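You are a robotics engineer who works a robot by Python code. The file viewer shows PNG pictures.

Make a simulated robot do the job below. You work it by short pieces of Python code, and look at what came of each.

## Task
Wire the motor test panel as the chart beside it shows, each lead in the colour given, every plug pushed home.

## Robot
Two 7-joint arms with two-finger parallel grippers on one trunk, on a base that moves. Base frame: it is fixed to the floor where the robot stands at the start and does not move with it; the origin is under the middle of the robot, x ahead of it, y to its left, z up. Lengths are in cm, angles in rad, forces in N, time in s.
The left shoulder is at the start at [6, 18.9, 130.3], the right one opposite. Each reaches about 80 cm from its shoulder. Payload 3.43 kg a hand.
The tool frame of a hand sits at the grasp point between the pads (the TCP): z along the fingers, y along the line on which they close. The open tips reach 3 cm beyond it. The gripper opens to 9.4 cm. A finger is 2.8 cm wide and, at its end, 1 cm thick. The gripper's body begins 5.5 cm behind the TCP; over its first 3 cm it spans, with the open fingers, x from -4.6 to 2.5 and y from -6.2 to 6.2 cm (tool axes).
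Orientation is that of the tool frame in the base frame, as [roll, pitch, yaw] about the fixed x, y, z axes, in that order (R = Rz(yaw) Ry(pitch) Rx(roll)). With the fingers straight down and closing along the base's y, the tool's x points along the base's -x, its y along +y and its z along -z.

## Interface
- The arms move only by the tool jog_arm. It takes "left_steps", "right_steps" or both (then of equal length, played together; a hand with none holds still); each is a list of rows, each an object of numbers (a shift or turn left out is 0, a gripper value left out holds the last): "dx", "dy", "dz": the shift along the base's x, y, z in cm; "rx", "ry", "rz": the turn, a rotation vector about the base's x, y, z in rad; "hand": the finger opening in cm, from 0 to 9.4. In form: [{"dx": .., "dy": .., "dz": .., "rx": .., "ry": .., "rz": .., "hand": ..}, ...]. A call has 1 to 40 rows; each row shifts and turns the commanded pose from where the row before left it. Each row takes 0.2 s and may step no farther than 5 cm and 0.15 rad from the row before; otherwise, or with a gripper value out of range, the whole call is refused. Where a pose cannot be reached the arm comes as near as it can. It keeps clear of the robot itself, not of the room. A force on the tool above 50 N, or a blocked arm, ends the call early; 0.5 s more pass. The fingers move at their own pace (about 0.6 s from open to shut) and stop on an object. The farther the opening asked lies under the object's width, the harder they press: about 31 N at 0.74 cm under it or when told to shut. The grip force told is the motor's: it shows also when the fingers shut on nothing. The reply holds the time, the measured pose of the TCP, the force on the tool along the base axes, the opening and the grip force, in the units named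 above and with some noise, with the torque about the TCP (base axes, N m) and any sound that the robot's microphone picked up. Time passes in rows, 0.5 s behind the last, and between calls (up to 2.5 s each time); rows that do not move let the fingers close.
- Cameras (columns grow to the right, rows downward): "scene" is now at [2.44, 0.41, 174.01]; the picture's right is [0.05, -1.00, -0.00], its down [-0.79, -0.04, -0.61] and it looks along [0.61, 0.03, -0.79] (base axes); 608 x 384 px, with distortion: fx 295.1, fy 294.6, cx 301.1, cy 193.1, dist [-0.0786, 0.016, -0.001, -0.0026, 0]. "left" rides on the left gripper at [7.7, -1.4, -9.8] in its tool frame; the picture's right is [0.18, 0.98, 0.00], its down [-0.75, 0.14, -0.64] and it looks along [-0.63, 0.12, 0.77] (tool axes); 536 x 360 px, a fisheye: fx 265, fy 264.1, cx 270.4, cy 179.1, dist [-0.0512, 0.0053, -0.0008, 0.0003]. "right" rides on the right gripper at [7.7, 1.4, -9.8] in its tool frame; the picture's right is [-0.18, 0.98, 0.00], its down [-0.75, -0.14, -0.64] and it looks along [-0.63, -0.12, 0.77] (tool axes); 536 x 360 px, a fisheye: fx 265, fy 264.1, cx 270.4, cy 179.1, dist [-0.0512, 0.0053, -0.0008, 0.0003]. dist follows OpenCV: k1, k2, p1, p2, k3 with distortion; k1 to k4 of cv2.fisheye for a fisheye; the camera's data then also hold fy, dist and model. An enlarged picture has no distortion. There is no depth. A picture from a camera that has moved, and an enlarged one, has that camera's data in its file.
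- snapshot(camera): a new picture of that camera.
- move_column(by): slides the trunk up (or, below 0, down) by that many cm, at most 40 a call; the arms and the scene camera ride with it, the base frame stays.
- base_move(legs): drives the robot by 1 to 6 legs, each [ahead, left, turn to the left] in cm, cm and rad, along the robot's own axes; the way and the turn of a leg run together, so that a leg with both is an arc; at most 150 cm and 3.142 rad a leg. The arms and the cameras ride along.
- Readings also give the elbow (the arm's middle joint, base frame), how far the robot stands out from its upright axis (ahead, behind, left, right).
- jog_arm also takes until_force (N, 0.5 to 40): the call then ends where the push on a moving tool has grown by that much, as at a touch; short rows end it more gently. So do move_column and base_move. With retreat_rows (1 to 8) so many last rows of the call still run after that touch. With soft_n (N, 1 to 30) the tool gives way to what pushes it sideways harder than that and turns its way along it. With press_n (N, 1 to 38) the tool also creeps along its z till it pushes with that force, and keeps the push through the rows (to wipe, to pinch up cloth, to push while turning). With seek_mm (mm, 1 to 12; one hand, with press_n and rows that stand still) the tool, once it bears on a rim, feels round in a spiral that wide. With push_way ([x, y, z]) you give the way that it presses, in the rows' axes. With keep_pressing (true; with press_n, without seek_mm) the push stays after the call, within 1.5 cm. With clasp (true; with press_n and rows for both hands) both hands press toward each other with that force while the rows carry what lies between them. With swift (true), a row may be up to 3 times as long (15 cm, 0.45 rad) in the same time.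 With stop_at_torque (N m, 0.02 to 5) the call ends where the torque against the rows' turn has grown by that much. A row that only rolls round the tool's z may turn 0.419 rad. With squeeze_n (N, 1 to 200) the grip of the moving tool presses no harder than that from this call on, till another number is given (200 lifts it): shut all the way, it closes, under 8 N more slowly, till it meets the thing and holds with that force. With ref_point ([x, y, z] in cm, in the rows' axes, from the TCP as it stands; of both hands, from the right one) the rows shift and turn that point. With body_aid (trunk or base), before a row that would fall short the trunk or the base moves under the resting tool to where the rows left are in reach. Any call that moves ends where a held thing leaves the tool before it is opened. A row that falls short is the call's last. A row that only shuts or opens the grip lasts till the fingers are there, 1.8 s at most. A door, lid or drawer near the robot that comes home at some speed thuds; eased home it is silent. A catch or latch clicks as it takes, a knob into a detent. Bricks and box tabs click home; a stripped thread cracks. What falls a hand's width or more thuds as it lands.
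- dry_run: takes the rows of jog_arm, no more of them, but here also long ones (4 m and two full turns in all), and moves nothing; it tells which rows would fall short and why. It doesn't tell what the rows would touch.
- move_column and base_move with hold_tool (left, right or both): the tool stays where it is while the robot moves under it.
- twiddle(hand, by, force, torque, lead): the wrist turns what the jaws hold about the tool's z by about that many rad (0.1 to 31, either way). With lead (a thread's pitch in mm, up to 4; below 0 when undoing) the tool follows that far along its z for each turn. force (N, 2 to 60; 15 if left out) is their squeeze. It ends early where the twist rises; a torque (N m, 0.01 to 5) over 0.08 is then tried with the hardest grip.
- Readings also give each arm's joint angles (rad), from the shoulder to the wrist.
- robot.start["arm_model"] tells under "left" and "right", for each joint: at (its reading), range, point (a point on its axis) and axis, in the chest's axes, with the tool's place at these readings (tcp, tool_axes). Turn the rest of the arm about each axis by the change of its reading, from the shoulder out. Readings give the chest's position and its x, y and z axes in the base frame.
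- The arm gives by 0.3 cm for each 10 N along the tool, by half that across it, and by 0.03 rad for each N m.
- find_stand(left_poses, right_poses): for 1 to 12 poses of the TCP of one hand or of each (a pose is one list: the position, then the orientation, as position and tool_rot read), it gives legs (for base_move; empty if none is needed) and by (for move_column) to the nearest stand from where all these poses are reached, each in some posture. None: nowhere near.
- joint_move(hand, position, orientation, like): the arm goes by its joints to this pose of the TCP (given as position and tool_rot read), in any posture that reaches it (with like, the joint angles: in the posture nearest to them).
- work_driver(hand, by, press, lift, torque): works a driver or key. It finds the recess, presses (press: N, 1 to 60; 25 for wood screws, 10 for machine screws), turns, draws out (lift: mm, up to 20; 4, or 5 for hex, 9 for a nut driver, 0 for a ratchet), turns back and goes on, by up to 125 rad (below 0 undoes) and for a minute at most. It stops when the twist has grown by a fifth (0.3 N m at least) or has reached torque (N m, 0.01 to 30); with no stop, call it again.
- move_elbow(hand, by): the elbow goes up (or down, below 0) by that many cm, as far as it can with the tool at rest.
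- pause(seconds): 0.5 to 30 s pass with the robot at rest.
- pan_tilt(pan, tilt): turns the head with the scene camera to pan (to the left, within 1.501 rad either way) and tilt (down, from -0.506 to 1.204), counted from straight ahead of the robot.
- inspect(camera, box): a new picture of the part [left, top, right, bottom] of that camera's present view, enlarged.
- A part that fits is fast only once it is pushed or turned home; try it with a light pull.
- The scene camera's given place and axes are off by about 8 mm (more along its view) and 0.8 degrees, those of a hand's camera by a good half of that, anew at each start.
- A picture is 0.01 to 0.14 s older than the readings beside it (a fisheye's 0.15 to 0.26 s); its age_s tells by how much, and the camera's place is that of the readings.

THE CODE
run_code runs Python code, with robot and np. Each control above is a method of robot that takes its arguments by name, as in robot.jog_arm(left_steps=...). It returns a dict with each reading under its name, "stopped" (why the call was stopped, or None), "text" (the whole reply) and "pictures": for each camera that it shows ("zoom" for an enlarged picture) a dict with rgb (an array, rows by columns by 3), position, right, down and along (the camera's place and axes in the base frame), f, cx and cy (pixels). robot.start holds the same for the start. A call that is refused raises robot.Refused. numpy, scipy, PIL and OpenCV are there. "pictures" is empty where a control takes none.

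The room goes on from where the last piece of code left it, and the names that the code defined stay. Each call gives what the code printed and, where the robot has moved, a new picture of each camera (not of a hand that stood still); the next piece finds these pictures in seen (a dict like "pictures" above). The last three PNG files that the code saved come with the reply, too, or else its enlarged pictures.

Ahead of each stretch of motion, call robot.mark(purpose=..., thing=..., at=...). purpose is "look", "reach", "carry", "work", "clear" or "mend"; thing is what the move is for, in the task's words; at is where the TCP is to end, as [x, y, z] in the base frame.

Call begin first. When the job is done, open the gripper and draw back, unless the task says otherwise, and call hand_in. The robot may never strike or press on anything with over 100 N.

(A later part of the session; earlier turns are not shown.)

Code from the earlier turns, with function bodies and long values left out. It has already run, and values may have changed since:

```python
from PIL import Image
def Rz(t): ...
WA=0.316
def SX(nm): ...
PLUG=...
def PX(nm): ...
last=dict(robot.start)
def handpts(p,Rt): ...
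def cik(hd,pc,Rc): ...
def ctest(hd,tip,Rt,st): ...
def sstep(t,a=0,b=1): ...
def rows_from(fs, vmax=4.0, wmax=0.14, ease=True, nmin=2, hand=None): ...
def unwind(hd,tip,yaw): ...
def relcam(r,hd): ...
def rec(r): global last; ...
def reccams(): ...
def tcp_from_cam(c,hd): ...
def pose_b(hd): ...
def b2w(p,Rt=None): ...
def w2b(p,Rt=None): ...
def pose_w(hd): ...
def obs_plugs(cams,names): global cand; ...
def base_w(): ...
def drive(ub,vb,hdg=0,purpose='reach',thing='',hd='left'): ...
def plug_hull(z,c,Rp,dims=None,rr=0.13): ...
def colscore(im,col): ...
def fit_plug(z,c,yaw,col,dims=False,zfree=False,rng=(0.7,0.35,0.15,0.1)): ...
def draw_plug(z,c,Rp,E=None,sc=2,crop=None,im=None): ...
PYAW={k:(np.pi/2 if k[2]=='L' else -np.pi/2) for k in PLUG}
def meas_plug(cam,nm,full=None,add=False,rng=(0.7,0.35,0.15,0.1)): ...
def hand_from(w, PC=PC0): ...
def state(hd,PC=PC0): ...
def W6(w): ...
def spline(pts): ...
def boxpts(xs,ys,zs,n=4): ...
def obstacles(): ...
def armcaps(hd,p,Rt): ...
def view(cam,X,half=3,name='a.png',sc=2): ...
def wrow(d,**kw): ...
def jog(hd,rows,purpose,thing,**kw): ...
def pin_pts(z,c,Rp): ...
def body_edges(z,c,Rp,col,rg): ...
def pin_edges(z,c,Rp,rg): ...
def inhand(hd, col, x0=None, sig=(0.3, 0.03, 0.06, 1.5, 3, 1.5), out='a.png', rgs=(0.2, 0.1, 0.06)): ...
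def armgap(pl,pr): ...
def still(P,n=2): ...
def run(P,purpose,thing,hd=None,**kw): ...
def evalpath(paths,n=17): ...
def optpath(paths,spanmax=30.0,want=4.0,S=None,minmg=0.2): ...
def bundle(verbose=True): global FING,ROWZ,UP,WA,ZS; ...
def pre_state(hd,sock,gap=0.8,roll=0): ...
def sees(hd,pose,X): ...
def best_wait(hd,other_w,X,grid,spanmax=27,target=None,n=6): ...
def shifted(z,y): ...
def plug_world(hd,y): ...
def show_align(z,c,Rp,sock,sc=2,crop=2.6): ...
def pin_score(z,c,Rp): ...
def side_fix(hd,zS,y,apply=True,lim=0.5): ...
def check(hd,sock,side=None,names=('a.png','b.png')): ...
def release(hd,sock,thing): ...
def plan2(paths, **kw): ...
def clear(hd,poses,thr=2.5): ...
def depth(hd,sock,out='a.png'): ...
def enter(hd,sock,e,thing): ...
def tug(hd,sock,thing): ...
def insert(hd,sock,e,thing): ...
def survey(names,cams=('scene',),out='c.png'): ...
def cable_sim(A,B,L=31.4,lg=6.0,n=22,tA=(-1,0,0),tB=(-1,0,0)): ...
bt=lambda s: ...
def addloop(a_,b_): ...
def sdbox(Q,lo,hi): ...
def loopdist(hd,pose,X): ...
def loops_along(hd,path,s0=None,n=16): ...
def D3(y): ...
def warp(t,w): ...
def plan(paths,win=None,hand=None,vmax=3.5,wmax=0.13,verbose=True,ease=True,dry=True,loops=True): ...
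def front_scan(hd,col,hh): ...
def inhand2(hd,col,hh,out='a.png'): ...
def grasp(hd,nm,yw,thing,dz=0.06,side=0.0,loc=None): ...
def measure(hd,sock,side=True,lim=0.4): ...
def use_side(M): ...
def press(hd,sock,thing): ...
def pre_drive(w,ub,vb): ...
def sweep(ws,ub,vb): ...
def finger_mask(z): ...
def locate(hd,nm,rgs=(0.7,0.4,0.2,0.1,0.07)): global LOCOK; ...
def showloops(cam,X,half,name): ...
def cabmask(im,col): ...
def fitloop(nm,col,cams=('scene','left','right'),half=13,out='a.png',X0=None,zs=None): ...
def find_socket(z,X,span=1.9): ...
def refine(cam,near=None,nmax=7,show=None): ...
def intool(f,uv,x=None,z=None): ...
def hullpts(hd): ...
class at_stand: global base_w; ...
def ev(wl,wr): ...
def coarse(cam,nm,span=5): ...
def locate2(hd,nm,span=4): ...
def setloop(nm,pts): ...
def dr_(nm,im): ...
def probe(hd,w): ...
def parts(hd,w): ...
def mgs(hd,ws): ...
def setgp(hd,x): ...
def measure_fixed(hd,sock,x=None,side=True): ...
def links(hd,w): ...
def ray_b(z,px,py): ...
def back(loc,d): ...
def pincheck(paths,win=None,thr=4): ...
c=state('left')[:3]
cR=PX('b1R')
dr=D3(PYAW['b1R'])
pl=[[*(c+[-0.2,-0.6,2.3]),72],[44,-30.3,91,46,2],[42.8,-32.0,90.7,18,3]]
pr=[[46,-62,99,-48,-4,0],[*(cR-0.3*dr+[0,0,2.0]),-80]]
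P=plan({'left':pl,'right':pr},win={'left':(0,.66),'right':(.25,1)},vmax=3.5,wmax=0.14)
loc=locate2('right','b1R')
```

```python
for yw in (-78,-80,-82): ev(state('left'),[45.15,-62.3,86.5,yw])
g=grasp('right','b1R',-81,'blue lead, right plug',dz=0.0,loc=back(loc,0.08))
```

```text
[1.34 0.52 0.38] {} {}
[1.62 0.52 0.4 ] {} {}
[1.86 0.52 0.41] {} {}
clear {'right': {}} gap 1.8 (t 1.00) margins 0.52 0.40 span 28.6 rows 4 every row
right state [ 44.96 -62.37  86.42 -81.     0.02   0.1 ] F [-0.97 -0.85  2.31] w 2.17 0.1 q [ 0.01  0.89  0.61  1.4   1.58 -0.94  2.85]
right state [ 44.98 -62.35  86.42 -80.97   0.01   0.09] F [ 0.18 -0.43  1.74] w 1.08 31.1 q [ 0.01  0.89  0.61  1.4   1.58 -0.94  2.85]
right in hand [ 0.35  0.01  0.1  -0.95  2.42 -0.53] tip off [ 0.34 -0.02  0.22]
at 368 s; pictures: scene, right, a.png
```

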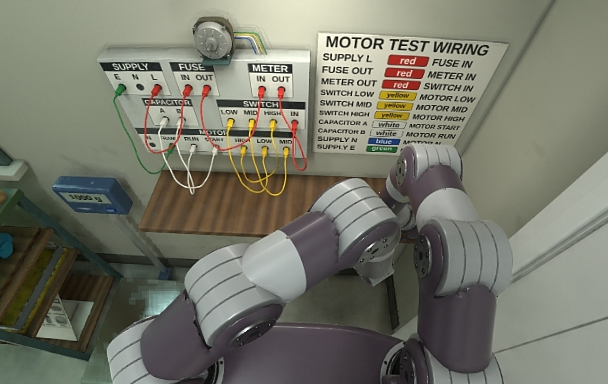

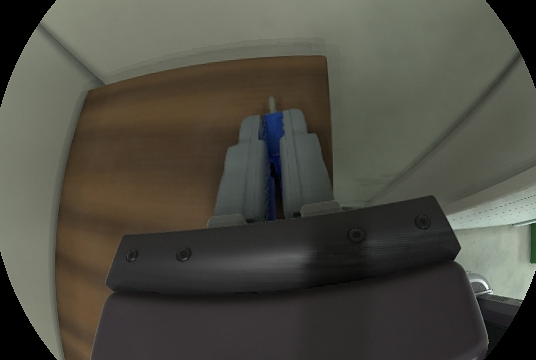

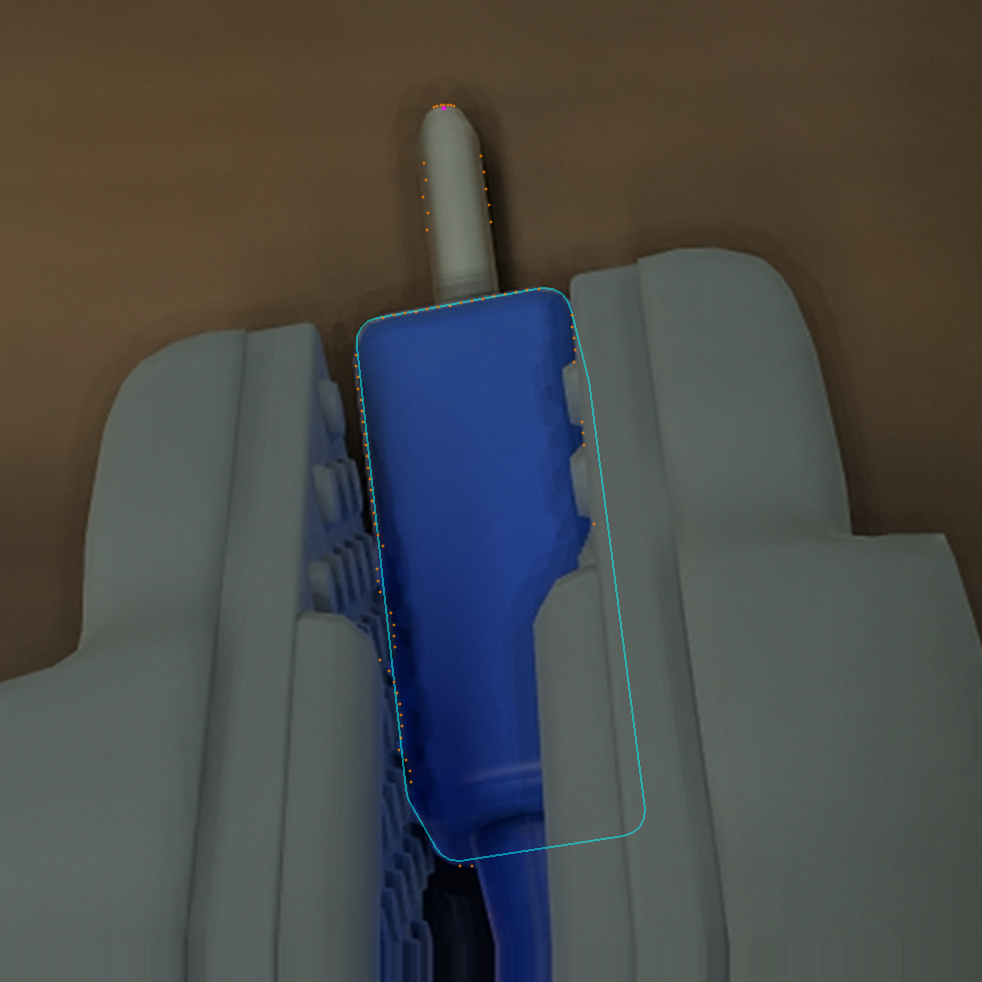

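```python
for st in ((-2,3),(0,3)):
  with at_stand(*st):
    print(st)
    for ro in (-20,-12,-5): probe('right',pre_state('right','mN',-1.4,ro))
    for ro in (5,10,15): probe('left',pre_state('left','pN',-1.4,ro))
with at_stand(-2,3):
    wr=pre_state('right','mN',0.7,-12)
    o=best_wait('left',wr,SX('mN')-[1,0,0],([45,48,51],[35,38,41],[112,116,120],[0,10],[15,22]),spanmax=26,n=6)
    print(links('left',o[0][1]).round(0).tolist()); print(links('right',wr).round(0).tolist())
# height of the scale's display, from the present scene picture and the wall plane
z=robot.inspect(camera='scene',box=[20,150,180,290])['pictures']['zoom']; Image.fromarray(z['rgb']).save('a.png'); zS=z
```

```text
(-2, 3)
right [ 58.7  21.3 102.3  -0.2 -20.   -1.7] mg 0.68 {'fing/panel': 0.6} {'pE-mb': np.float64(0.6)}
right [ 58.7  21.3 102.3   0.  -12.   -1.7] mg 0.76 {'fing/panel': 0.6} {'pE-mb': np.float64(0.1)}
right [ 58.7  21.3 102.3   0.2  -5.   -1.7] mg 0.82 {'fing/panel': 0.6, 'fing/mFRAME': 2.4} {'pE-mb': np.float64(-0.4), 'pE-mc': np.float64(0.3)}
left [ 58.5  16.9 121.8   0.1   5.   -0.6] mg 0.51 {'fing/panel': 0.9, 'fing/pE': 1.1, 'fing/pL': 0.9} {}
left [ 58.5  16.8 121.8   0.2  10.   -0.6] mg 0.51 {'fing/panel': 0.9, 'fing/pE': 1.3, 'fing/pL': 0.9} {}
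left [ 58.5  16.8 121.8   0.2  15.   -0.5] mg 0.5 {'fing/panel': 0.9, 'fing/pE': 1.6, 'fing/pL': 0.6} {}
(0, 3)
right [ 58.7  21.3 102.3  -0.2 -20.   -1.7] mg 0.74 {'fing/panel': 0.6} {'pE-mb': np.float64(0.6)}
right [ 58.7  21.3 102.3   0.  -12.   -1.7] mg 0.84 {'fing/panel': 0.6} {'pE-mb': np.float64(0.1)}
right [ 58.7  21.3 102.3   0.2  -5.   -1.7] mg 0.9 {'fing/panel': 0.6, 'fing/mFRAME': 2.4} {'pE-mb': np.float64(-0.4), 'pE-mc': np.float64(0.3)}
left [ 58.5  16.9 121.8   0.1   5.   -0.6] mg 0.43 {'fing/panel': 0.9, 'fing/pE': 1.1, 'fing/pL': 0.9} {}
left [ 58.5  16.8 121.8   0.2  10.   -0.6] mg 0.45 {'fing/panel': 0.9, 'fing/pE': 1.3, 'fing/pL': 0.9} {}
left [ 58.5  16.8 121.8   0.2  15.   -0.5] mg 0.51 {'fing/panel': 0.9, 'fing/pE': 1.6, 'fing/pL': 0.6} {}
9.8 (48, 41, 116, 10, 22) 4.0 0.38 True [469. 142.]
9.8 (51, 38, 120, 10, 15) 4.0 0.42 True [419. 173.]
9.4 (51, 41, 116, 10, 22) 3.6 0.44 True [469. 164.]
9.1 (51, 38, 120, 10, 22) 3.3 0.41 True [438. 169.]
8.5 (45, 41, 112, 10, 22) 3.0 0.31 True [480. 105.]
8.5 (48, 38, 120, 10, 15) 3.5 0.25 True [420. 153.]
[[4.0, 22.0, 108.0], [4.0, 22.0, 118.0], [5.0, 22.0, 134.0], [12.0, 25.0, 148.0], [20.0, 28.0, 144.0], [30.0, 32.0, 129.0], [36.0, 35.0, 125.0]]
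[[4.0, -16.0, 108.0], [4.0, -16.0, 118.0], [12.0, -6.0, 128.0], [22.0, 6.0, 129.0], [28.0, 13.0, 127.0], [38.0, 24.0, 117.0], [44.0, 23.0, 113.0]]
at 368 s; pictures: a.png
```

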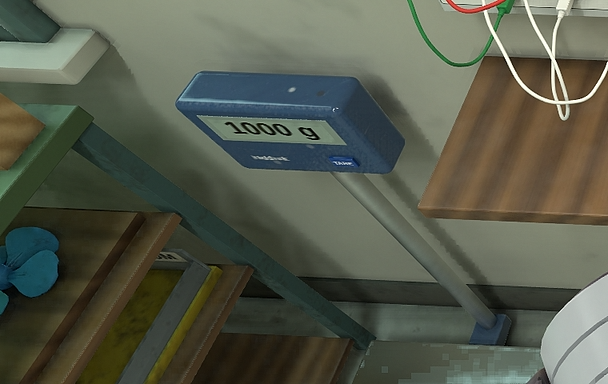

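```python
o_,d_=ray_b(zS,355,80); o_=Rz(-WA)@o_; d_=Rz(-WA)@d_; print('display top right rear corner ~',(o_+d_*(62-o_[0])/d_[0]).round(1))
c=state('right')[:3]
pr=[[*(c+[-0.2,0.3,2.6]),-77],[43,-59,94,-44,-3,0],[41,-50,103,-12,-10,0],[40.5,-32,107,-2,-14,0],[40.5,-18,107,0,-12,0]]
pl=[[42.6,-31.5,91.6,11,3,0],[42,-30,95,7,5,0],[41,-23.5,103,5,10,0],[40.5,-7,108,7,15,0],[41,6.5,110,10,18,0]]
P=plan({'left':pl,'right':pr},vmax=4.5); pincheck({'left':pl,'right':pr},thr=5)
sweep({'left':pl[-1],'right':pr[-1]},-2.5,3)
```

```text
display top right rear corner ~ [62.  44.9 84.9]
clear {'left': {}, 'right': {}} gap 1.6 (t 0.23) margins 0.15 0.14 span 28.1 rows 18 every row is in reach
pin left {}
pin right {'tOUT-sIN': (3.7, [43.6, -21.1, 107.2])}
 sweep left {} {'pE-mFRAME': np.float64(5.8), 'sHIGH-mHIGH': np.float64(18.1), 'sLOW-mLOW': np.float64(12.7), 'sMID-mMID': np.float64(17.2), 'cB-mRUN': np.float64(8.2), 'cA-mSTART': np.float64(7.4), 'pL-fIN': np.float64(4.5), 'tOUT-sIN': np.float64(22.7), 'fOUT-tIN': np.float64(9.4)}
 sweep right {} {'pE-mFRAME': np.float64(8.3), 'sHIGH-mHIGH': np.float64(10.5), 'sLOW-mLOW': np.float64(9.4), 'sMID-mMID': np.float64(9.8), 'cB-mRUN': np.float64(8.0), 'cA-mSTART': np.float64(6.8), 'pL-fIN': np.float64(7.6), 'tOUT-sIN': np.float64(4.9), 'fOUT-tIN': np.float64(8.3)}
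at 368 s; pictures: scene
```

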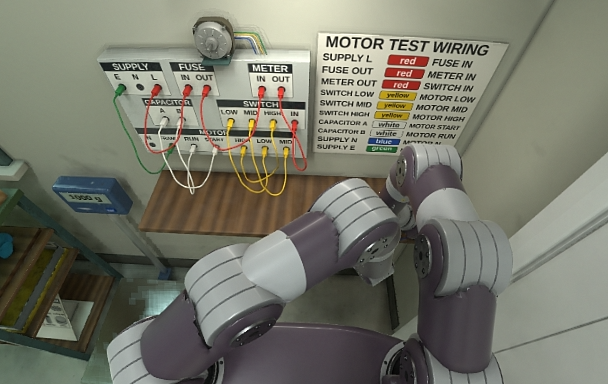

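```python
pl=[[42.6,-31.2,91.6,9,2,0],[42,-29,95,4,3,0],[41,-22.7,103,4,9,0],[40.5,-6.5,108,7,15,0],[41,6.5,110,10,18,0]]
P=plan({'left':pl,'right':pr},vmax=4.5)
assert P['ok'] and P['span']<30
r=run(P,'carry','blue lead',hd='right')
print(last['stands out'])
r=drive(-2.5,2.7,purpose='carry',thing='blue lead',hd='right')
print(state('left'),state('right'))
```

```text
clear {'left': {}, 'right': {}} gap 1.6 (t 0.00) margins 0.15 0.14 span 28.3 rows 18 every row is in reach
left state [ 41.29   6.65 109.97   9.8   17.88  -0.2 ] F [ 0.22 -0.28  0.4 ] w 1.09 31.0 q [ 0.23 -0.1   0.46  2.42  0.22 -0.64  2.68]
right state [ 40.55 -18.13 106.77   0.01 -11.9   -0.23] F [-0.35  0.22  0.4 ] w 1.07 31.2 q [-1.    0.3   0.39  1.97  1.52 -0.86  2.3 ]
[44.9, 25.6, 33.0, 27.8]
drive None [-2.75  2.7  -0.02]
[ 41.51  33.07 109.88   8.79  17.83  -0.23] [ 40.49   8.36 106.83  -1.07 -12.2   -0.18]
at 375 s; pictures: scene, right, left
```

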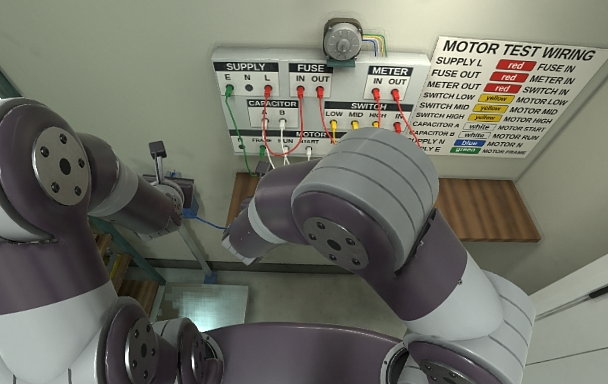

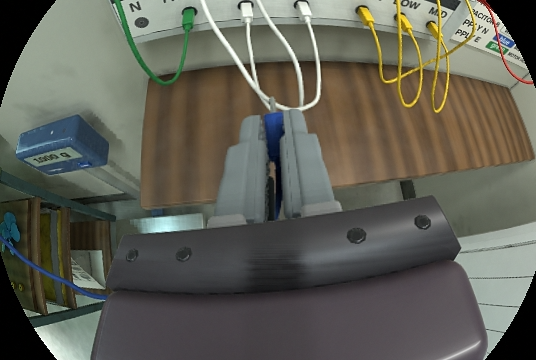

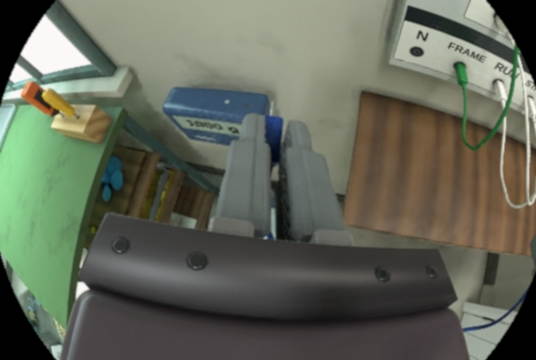

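```python
f,y=refine('left',SX('mN'),nmax=6); f,y=refine('right',SX('mN'),nmax=6)
fitloop('pE-mFRAME','g',out='a.png')
wr=pre_state('right','mN',0.7,-8)
pr=[[41,17,106,0,-12,0],[44,24,104.5,0,-10,0],[52,23,103,0,-8,0],[55,21.6,102.4,0,-8,0],wr]
pl=[[43,39,114,10,18,0],[47,41,119,10,17,0],[51,38.5,120,10,16,0]]
P=plan({'left':pl,'right':pr},vmax=3.8); pincheck({'left':pl,'right':pr},thr=6)
```

```text
left refined ['mN', 'mFRAME', 'cA', 'mRUN'] [ 0.05 -0.1   0.12] rms 0.003
right refined ['mN', 'mFRAME', 'mRUN', 'mSTART', 'mHIGH', 'mLOW'] [-0.06  0.03  0.1 ] rms 0.004
pE-mFRAME [[56.7, 21.4, 121.7], [53.7, 20.7, 121.7], [51.5, 19.6, 119.8], [50.6, 18.9, 116.8], [49.6, 18.0, 114.0], [48.1, 17.3, 111.2], [47.4, 16.9, 108.2], [48.8, 17.5, 105.5], [51.5, 17.2, 104.1], [54.1, 16.0, 102.9]]
clear {'left': {}, 'right': {}} gap 1.2 (t 0.17) margins 0.09 0.60 span 25.0 rows 9 every row is in reach
  loop right pE-mFRAME . . . . . . . . . . . . . . b0.0 b-0.4
pin left {}
pin right {'pE-mFRAME': (2.9, [45.0, 17.8, 105.9]), 'cB-mRUN': (5.3, [43.6, 8.3, 107.0]), 'cA-mSTART': (3.7, [43.8, 11.1, 106.8])}
at 375 s; pictures: scene, a.png
```

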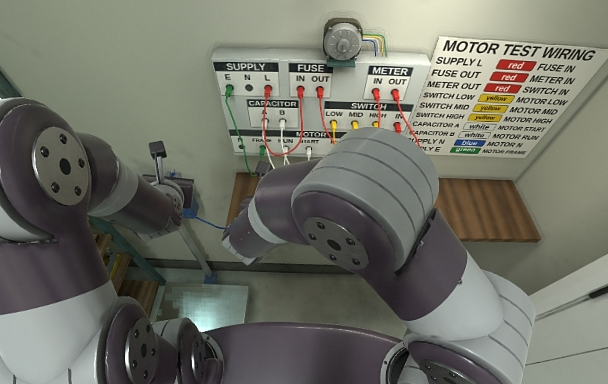

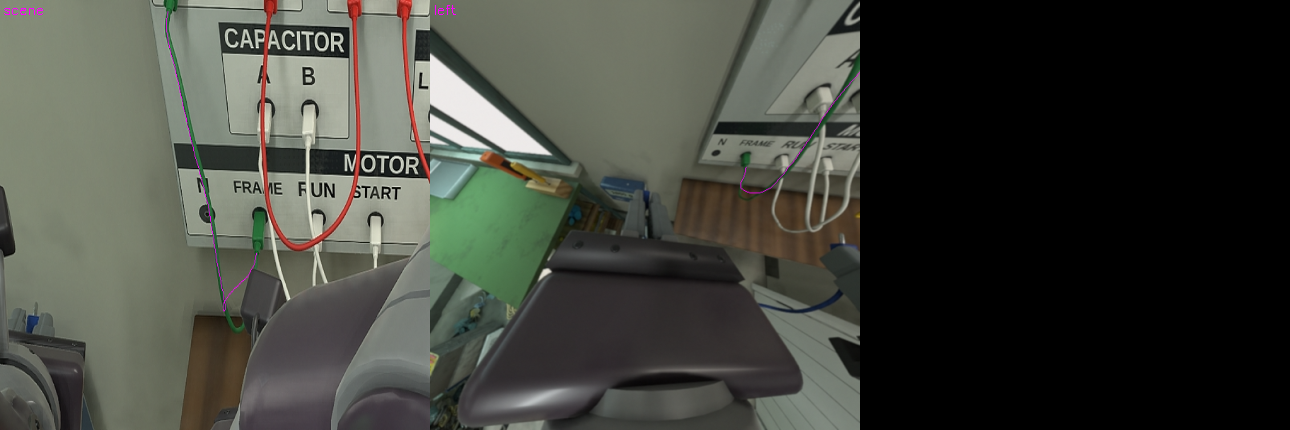

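```python
setloop('pE-mFRAME',np.array([[56.7,21.35,121.74],[53.7,20.7,121.4],[51.5,19.5,119.6],[50.4,18.7,116.8],[49.3,17.9,113.9],[48.1,17.3,110.9],[47.5,16.9,107.7],[48.3,16.2,104.6],[50.8,15.4,102.8],[54,15.3,102.4],[56.7,15.34,102.45]]))
pr=[[41,16,106,0,-9,0],[44,23.5,104.3,0,-6,0],[52,22.8,103,0,-6,0],[55,21.6,102.4,0,-7,0],pre_state('right','mN',0.7,-7)]
pl=[[44.5,39.5,112,10,14,0],[48,44,116,10,14,0],[50,43,119,10,15,0],[51,39.5,119.5,10,15,0]]
P=plan({'left':pl,'right':pr},win={'right':(0.04,1)},vmax=3.8); pincheck({'left':pl,'right':pr},thr=6)
print(links('left',pl[1]).round(0).tolist())
```

```text
clear {'left': {}, 'right': {}} gap 5.3 (t 0.00) margins -0.25 0.60 span 27.8 rows 10 left hand would fall short: row 6 (row 6: joint 3, 4, 7 at its end (1 is at the shoulder); short by 2.0 cm and 0.017 rad; another posture of the arm reaches the last pose; with body_aid the robot looks for a place from which the rows are in reach)
  loop right pE-mFRAME . . . . . . . . . . . . . b0.4 b0.1 b-0.2
pin left {}
pin right {'pE-mFRAME': (2.6, [45.2, 17.5, 105.7]), 'cB-mRUN': (5.3, [43.6, 8.3, 107.0]), 'cA-mSTART': (3.6, [43.9, 11.6, 106.7])}
[[3.0, 21.0, 108.0], [3.0, 21.0, 118.0], [6.0, 23.0, 134.0], [13.0, 27.0, 148.0], [20.0, 31.0, 144.0], [30.0, 37.0, 130.0], [35.0, 39.0, 126.0]]
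at 375 s; pictures: scene
```

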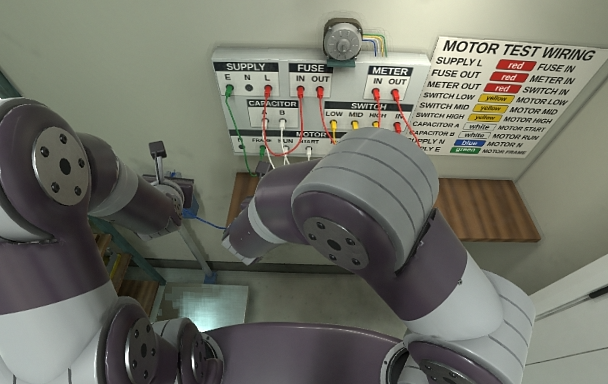

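```python
for yw,ro,vm in ((10,20,43),(10,24,44),(16,18,43),(16,22,44),(12,20,41.5)):
    pl=[[45,vm-4.5,112,yw,ro,0],[49,vm,116,yw,ro,0],[50.5,vm-0.5,119,yw,ro-1,0],[51,40,119.5,10,18,0]]
    print(yw,ro,vm,end=' '); P=plan({'left':pl,'right':pr},win={'right':(0.06,1)},vmax=3.8,loops=False)
```

```text
10 20 43 clear {'left': {}, 'right': {}} gap 5.3 (t 0.00) margins 0.19 0.60 span 27.7 rows 10 every row is in reach
10 24 44 clear {'left': {}, 'right': {}} gap 5.3 (t 0.00) margins 0.19 0.60 span 28.3 rows 10 every row is in reach
16 18 43 clear {'left': {}, 'right': {}} gap 5.0 (t 0.43) margins 0.19 0.60 span 27.6 rows 10 every row is in reach
16 22 44 clear {'left': {}, 'right': {}} gap 5.1 (t 0.47) margins 0.19 0.60 span 28.2 rows 10 every row is in reach
12 20 41.5 clear {'left': {}, 'right': {}} gap 4.3 (t 0.43) margins 0.19 0.60 span 26.8 rows 10 every row is in reach
at 375 s; pictures: scene
```

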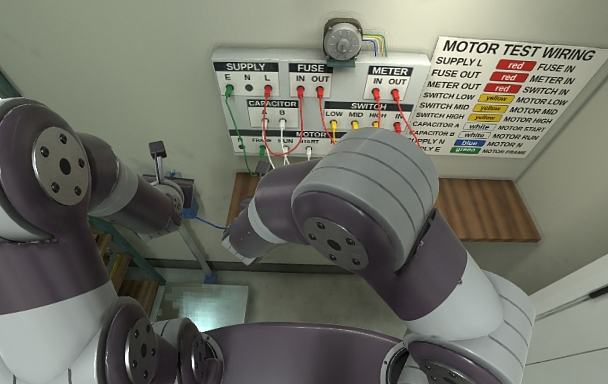

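```python
pl=[[45,37.5,112,12,20,0],[49,41.7,116,12,20,0],[51,41,119.5,11,19,0]]
P=plan({'left':pl,'right':pr},win={'right':(0.06,1),'left':(0,0.8)},vmax=3.8)
assert P['ok'] and P['span']<29
r=run(still(P,2),'carry','blue lead to MOTOR N',hd='right')
M=measure('right','mN')
```

```text
clear {'left': {}, 'right': {}} gap 5.1 (t 0.43) margins 0.19 0.60 span 27.1 rows 10 every row is in reach
  loop right pE-mFRAME . . . . . . . . . . . . . b0.4 b0.1 b-0.2
left state [ 50.95  40.91 119.82  10.81  19.02   0.15] F [-0.06  0.34  0.02] w 1.09 31.0 q [ 0.38  0.05  0.23  2.01  0.25 -0.15  2.52]
right state [ 56.63  21.55 102.56   0.49  -6.8   -1.65] F [ 0.51 -0.08 -0.22] w 1.07 30.8 q [-0.86  0.98  0.11  1.14  1.83 -0.73  1.75]
right refined ['mN', 'mFRAME', 'mRUN', 'cB', 'mSTART'] [0.11 0.2  0.06] rms 0.007
right in hand [ 0.36  0.    0.1  -1.34  2.2  -0.6 ] tip off [ 0.36 -0.03  0.21]
left refined ['mN', 'mFRAME', 'cA', 'mRUN'] [ 0.06  0.09 -0.03] rms 0.009
side view: shift along ray -0.02 ->  [-0.01  0.    0.02] score 0.56 0.45
tip-socket [-0.5   0.42  0.28]
at 377 s; pictures: scene, right, left, a.png
```

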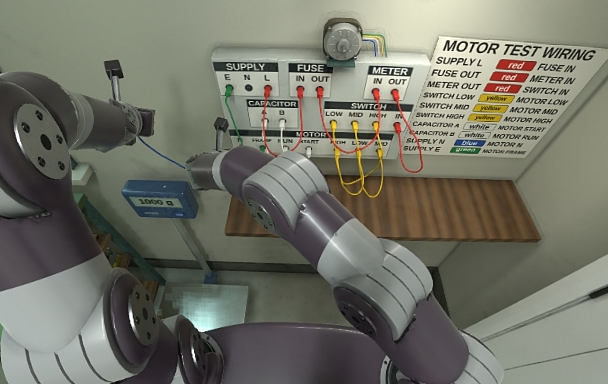

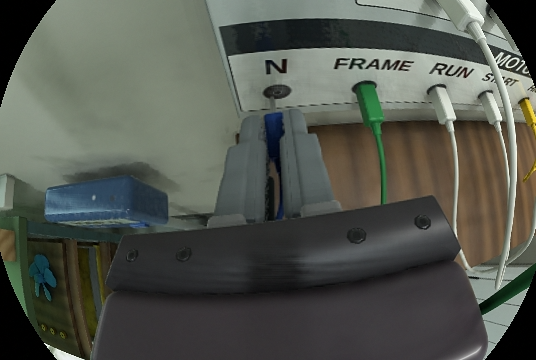

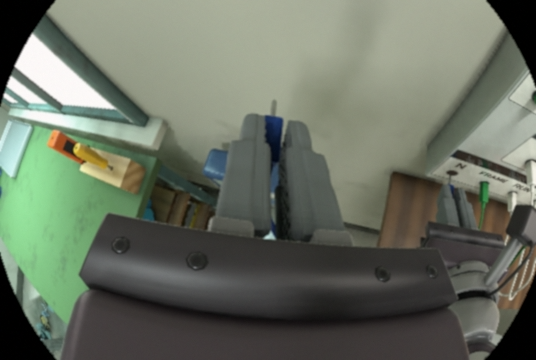

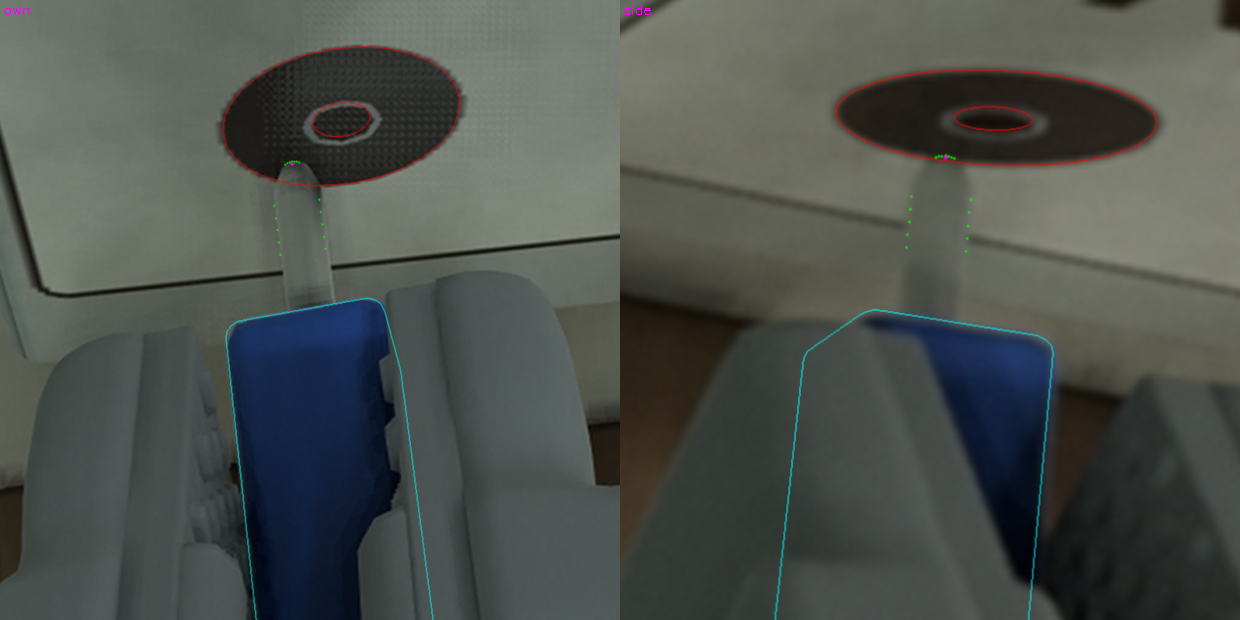

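```python
def tug(hd,sock,thing):
    r=jog(hd,[wrow([-0.22,0,0]),wrow([-0.18,0,0]),wrow([-0.13,0,0])]+[dict(dx=0)]*3,'work','light pull on '+thing); return depth(hd,sock),r
ok=insert('right','mN',M['e']-[0,0,0.04],'blue plug in MOTOR N')
view('scene',np.array([52,20,113.]),11,'b.png'); view('left',np.array([52,19,112.]),11,'c.png')
```

```text
right state [ 57.25  20.98 102.15   0.31  -6.83  -2.26] F [-3.92  1.2  -0.9 ] w 1.07 30.3 q [-0.84  0.99  0.1   1.14  1.84 -0.71  1.74]
STOPPED stopped in row 8 (right hand): the force on the tool changed by as much as was asked; the commanded pose now lies on the row's line, as far along as the tool got
["stopped in row 8 (right hand): the force on the tool changed by as much as was asked; the commanded pose now lies on the row's line, as far along as the tool got"]
right refined ['mN', 'mFRAME', 'mRUN', 'cB', 'mSTART'] [0.02 0.14 0.06] rms 0.007
tip-socket [ 0.03 -0.23 -0.16]
NOT ENTERED
at 379 s; pictures: scene, right, a.png, b.png, c.png
```

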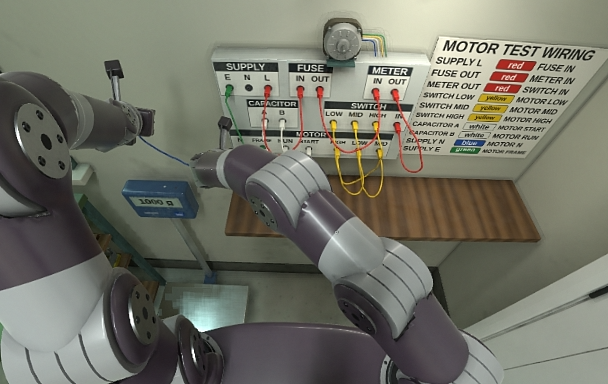

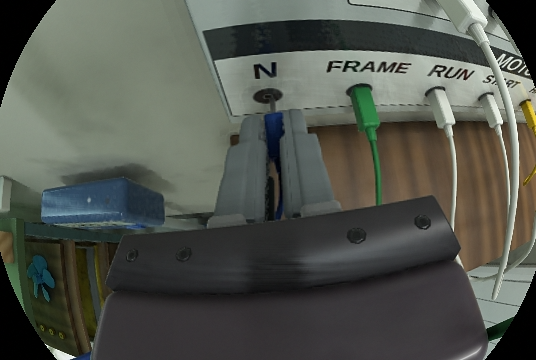

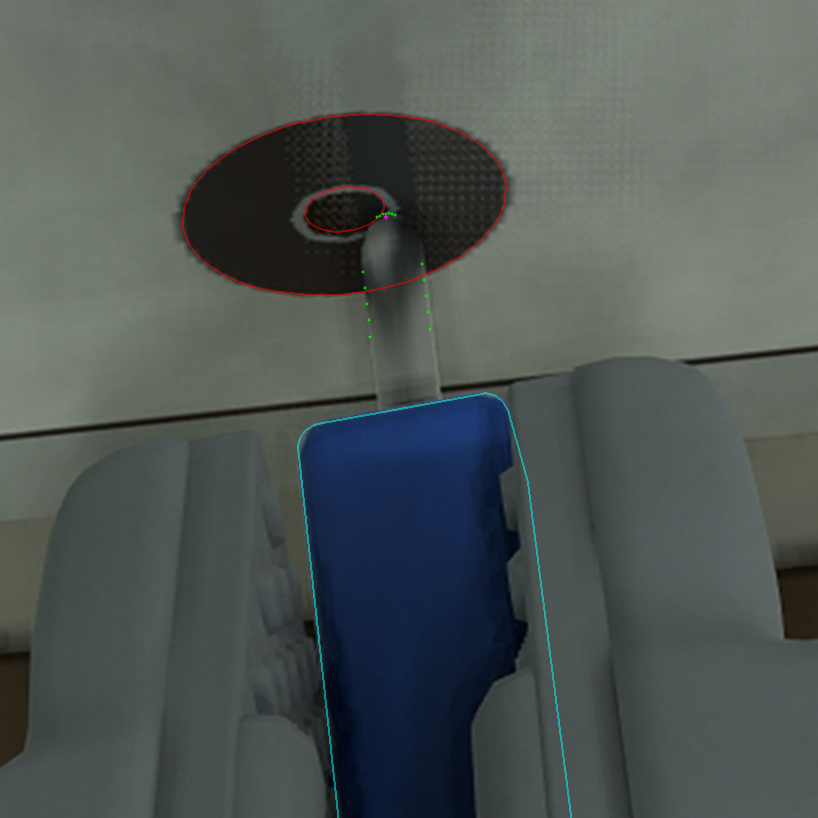

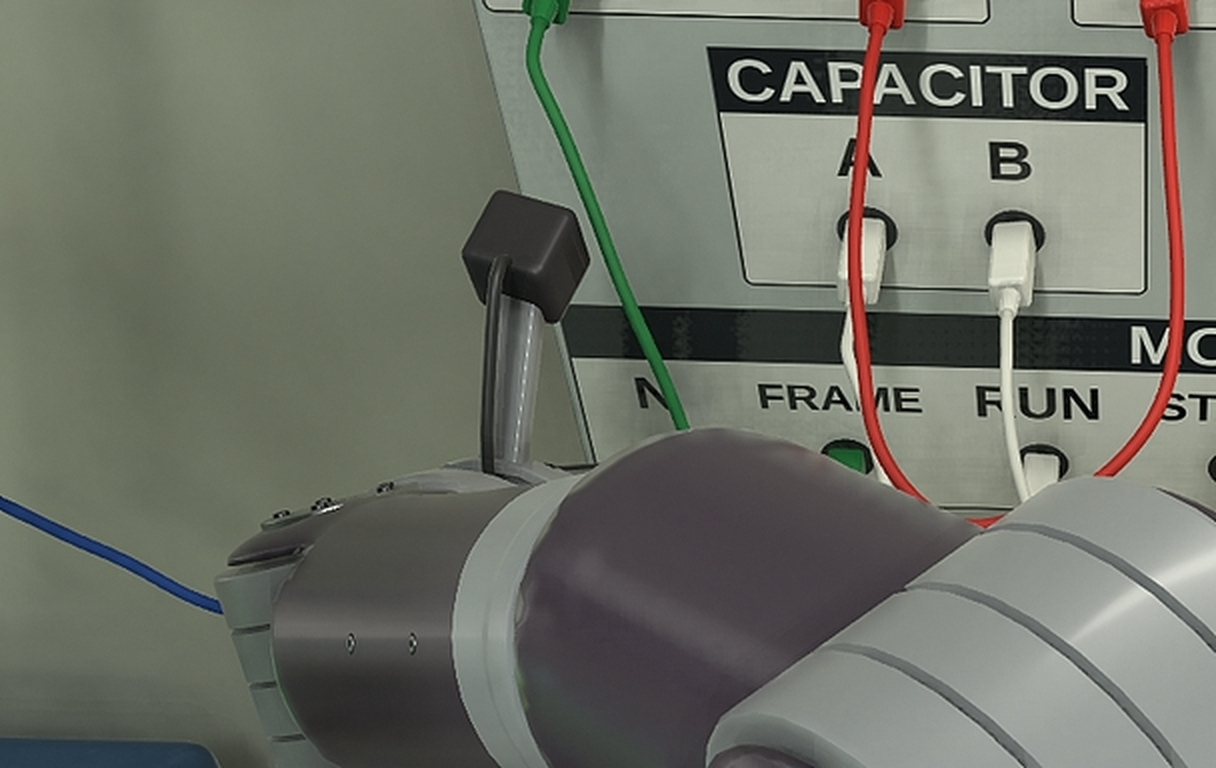

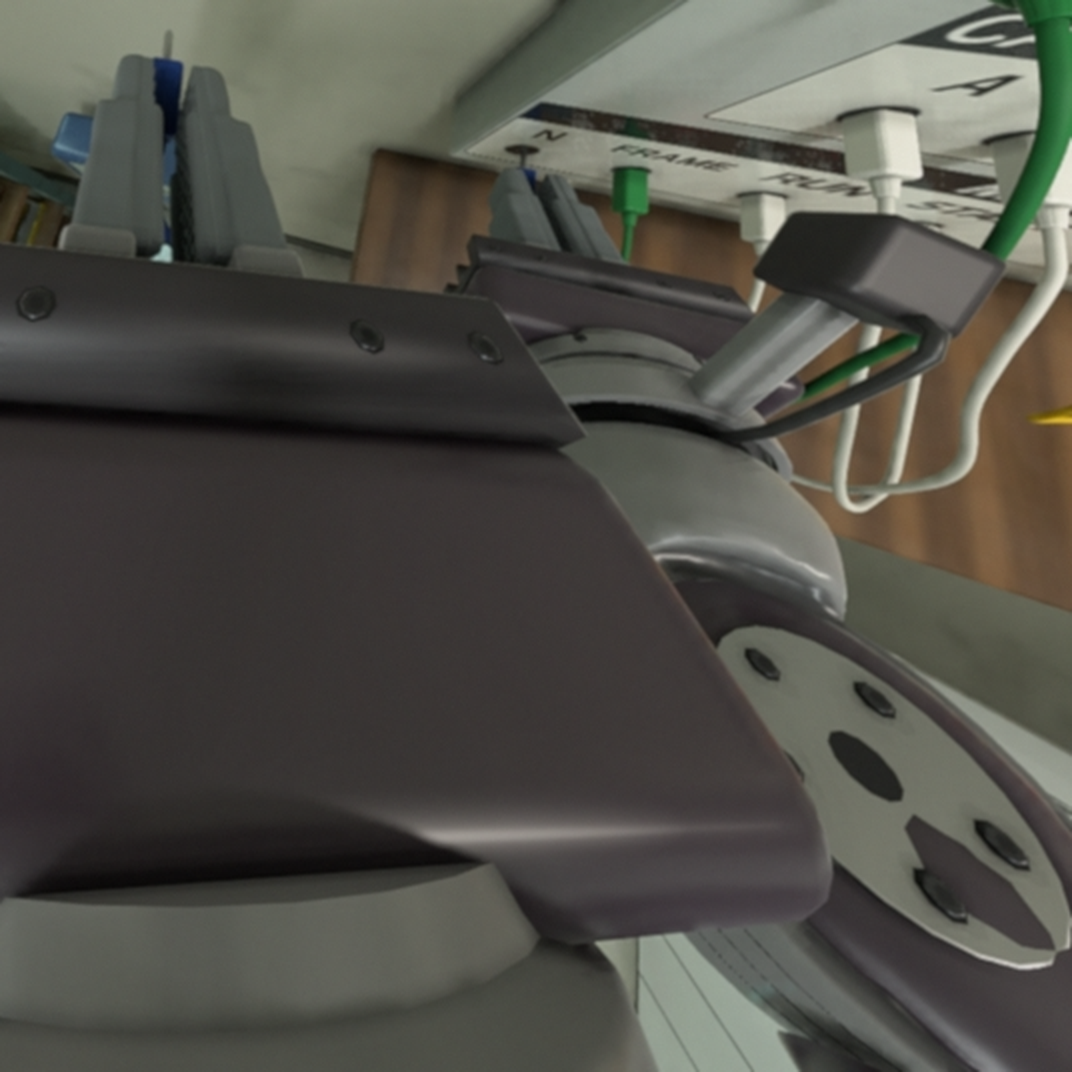

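```python
r=jog('right',[wrow([-0.35,0.03,0.02]),wrow([-0.15,0.15,0.08]),dict(dx=0),dict(dx=0)],'mend','blue plug at MOTOR N')
M=measure_fixed('right','mN')
```

```text
right state [ 56.83  21.21 102.15   0.35  -6.88  -2.19] F [0.1  0.11 0.08] w 1.07 31.0 q [-0.85  0.98  0.11  1.15  1.82 -0.72  1.76]
right refined ['mN', 'mFRAME', 'mRUN', 'mSTART', 'mHIGH'] [-0.04  0.12  0.05] rms 0.004
left refined ['mN', 'mFRAME', 'cA', 'mRUN'] [ 0.03  0.08 -0.02] rms 0.009
tip-socket [-0.44 -0.02 -0.16]
at 380 s; pictures: scene, right, a.png
```

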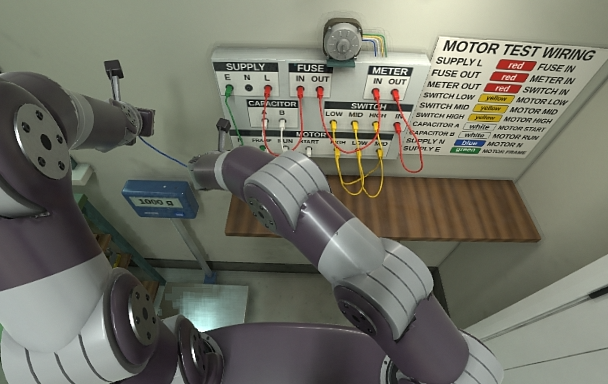

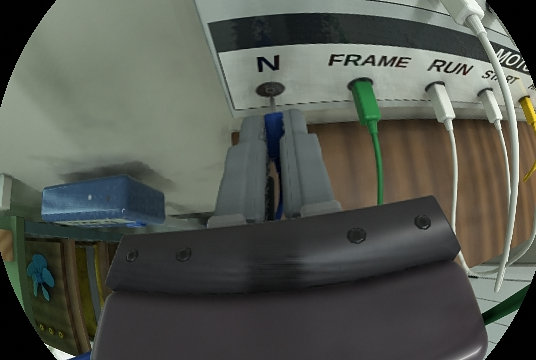

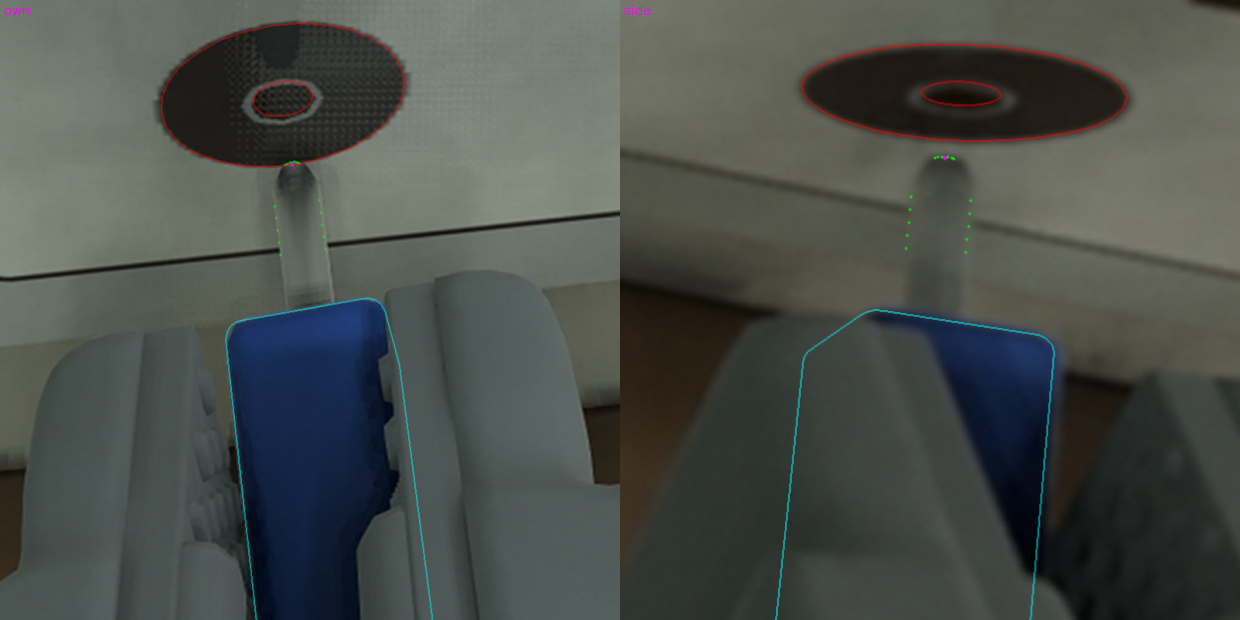

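```python
r=jog('right',[wrow([0.15,0.02,0.18]),dict(dx=0)],'work','blue plug in MOTOR N')
M=measure_fixed('right','mN')
```

```text
right state [ 56.96  21.13 102.53   0.21  -6.87  -2.06] F [-0.03 -0.09 -0.2 ] w 1.07 30.8 q [-0.85  0.98  0.11  1.15  1.83 -0.72  1.74]
right refined ['mN', 'mFRAME', 'mRUN', 'cB', 'mSTART'] [ 0.01  0.18 -0.07] rms 0.007
left refined ['mN', 'mFRAME', 'cA', 'mRUN'] [ 0.02  0.09 -0.02] rms 0.009
tip-socket [-0.28 -0.03  0.1 ]
at 381 s; pictures: scene, right, a.png
```

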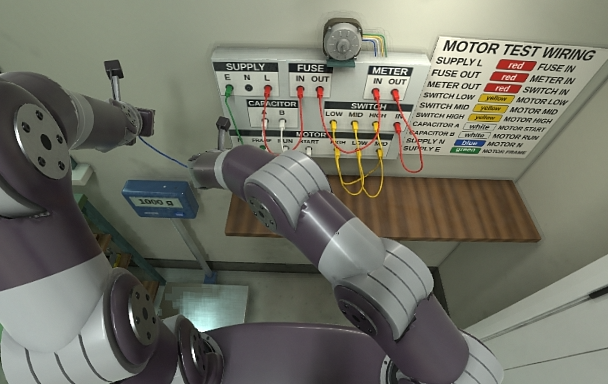

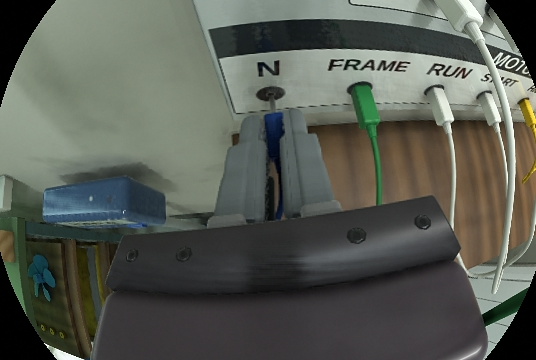

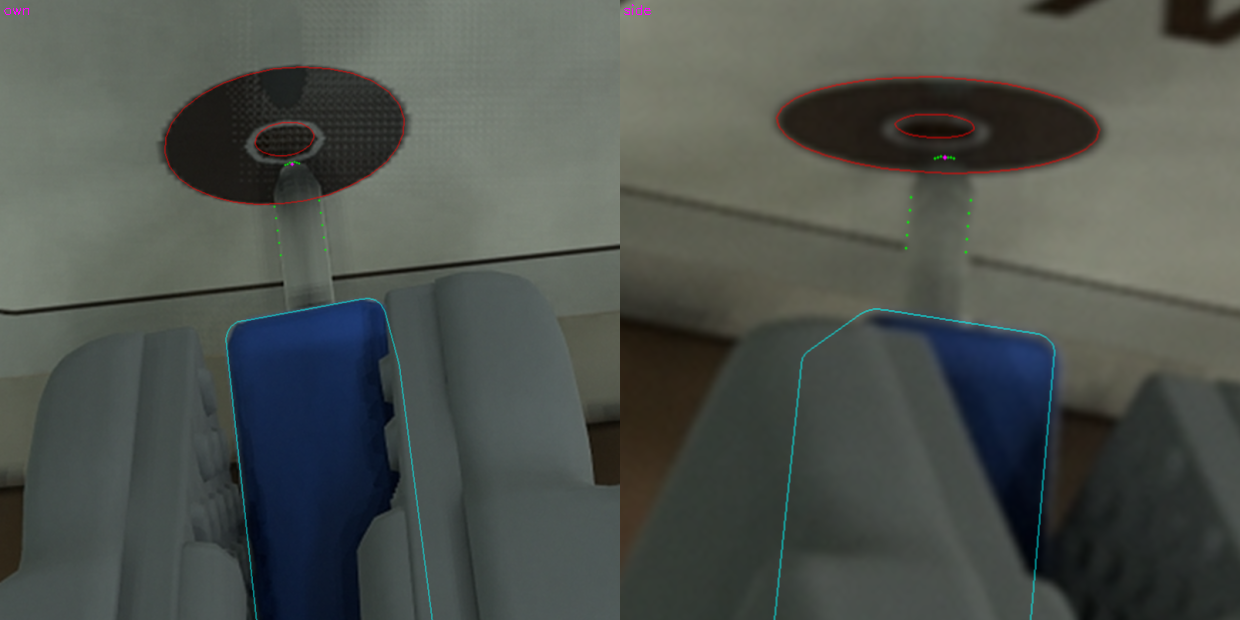

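```python
ok=insert('right','mN',np.array([M['e'][0],-0.03,0.04]),'blue plug in MOTOR N')
```

```text
right state [ 57.92  21.19 102.37   0.32  -6.94  -2.49] F [-3.76 -0.23 -0.9 ] w 1.07 31.0 q [-0.84  1.02  0.08  1.1   1.87 -0.72  1.68]
right refined ['mN', 'mFRAME', 'mRUN', 'mSTART', 'mHIGH'] [0.08 0.17 0.05] rms 0.003
tip-socket [0.76 0.01 0.05]
right state [ 58.64  21.13 102.39   0.18  -6.91  -2.68] F [-6.01 -0.33  1.3 ] w 1.07 31.2 q [-0.83  1.05  0.07  1.06  1.9  -0.72  1.64]
STOPPED stopped in row 8 (right hand): the force on the tool changed by as much as was asked; the commanded pose now lies on the row's line, as far along as the tool got
['heard: snap', "stopped in row 8 (right hand): the force on the tool changed by as much as was asked; the commanded pose now lies on the row's line, as far along as the tool got"]
right state [ 58.56  21.2  102.28   0.09  -6.95  -1.73] F [ 5.7  -0.16  2.09] w 1.07 31.0 q [-0.83  1.03  0.08  1.08  1.86 -0.72  1.69]
right refined ['mFRAME', 'mRUN', 'mSTART'] [0.08 0.16 0.1 ] rms 0.006
tip-socket [1.41 0.01 0.05]
HOME
at 386 s; pictures: scene, right, a.png
```

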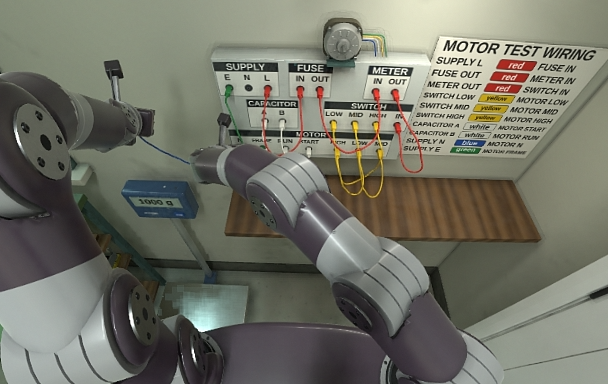

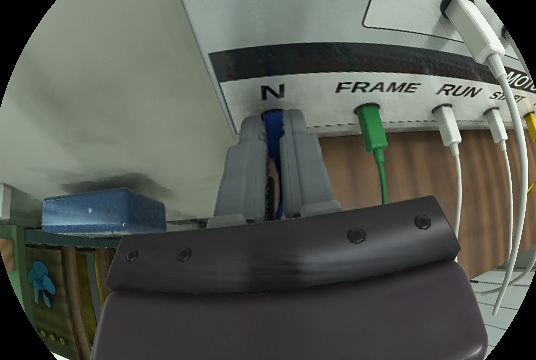

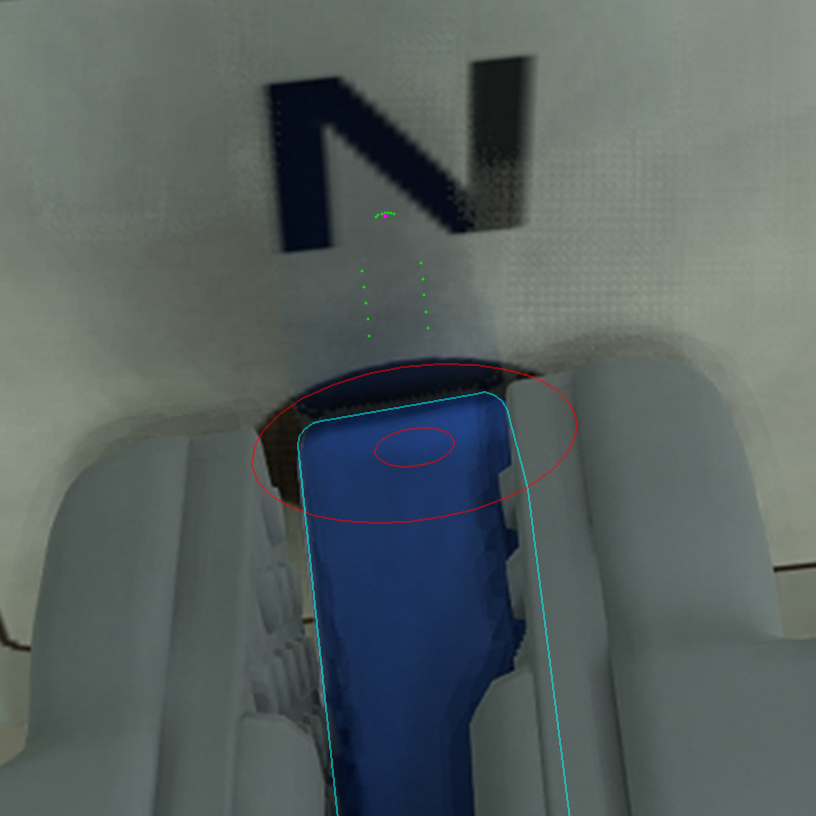

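```python
JUST={'right':'mN'}
s=state('right'); wl=pre_state('left','pN',0.7,9)
pr=[s+[-3,0.1,0.8,0,0,0],[49,22,104.8,0,-7,0],[41,21,106,0,-9,0],[38.5,6,105.5,-3,-12,0],[39,-18,104,-12,-14,0]]
pl=[[50.5,33,123,8,17,0],[50.5,21,125,4,13,0],[51.5,16.9,124,1,10,0],[54.5,16.85,122.3,0,9,0],wl]
W_={'right':(0,0.8),'left':(0.38,1)}
P=plan({'left':pl,'right':pr},win=W_,vmax=4.2); pincheck({'left':pl},W_,thr=5)
sp=spline([state('left')]+pl); print('span to MOTOR N',max(np.linalg.norm(sp(t)[:3]-[2,0,0]-bt('mN')) for t in np.linspace(0,1,40)))
```

```text
clear {'left': {'fing/pE': 2.0, 'fing/pL': 1.8}, 'right': {'fing/panel': 0.7, 'fing/mFRAME': 2.3}} gap 6.1 (t 0.10) margins 0.28 0.26 span 42.5 rows 16 every row is in reach
  loop right pE-mFRAME b-0.4 b-0.2 . . . . . . . . . . . . . .
pin left {'pE-mFRAME': (2.8, [54.1, 21.1, 124.4]), 'pL-fIN': (4.7, [57.5, 16.9, 122.5])}
span to MOTOR N 27.145113960360906
at 386 s; pictures: scene
```

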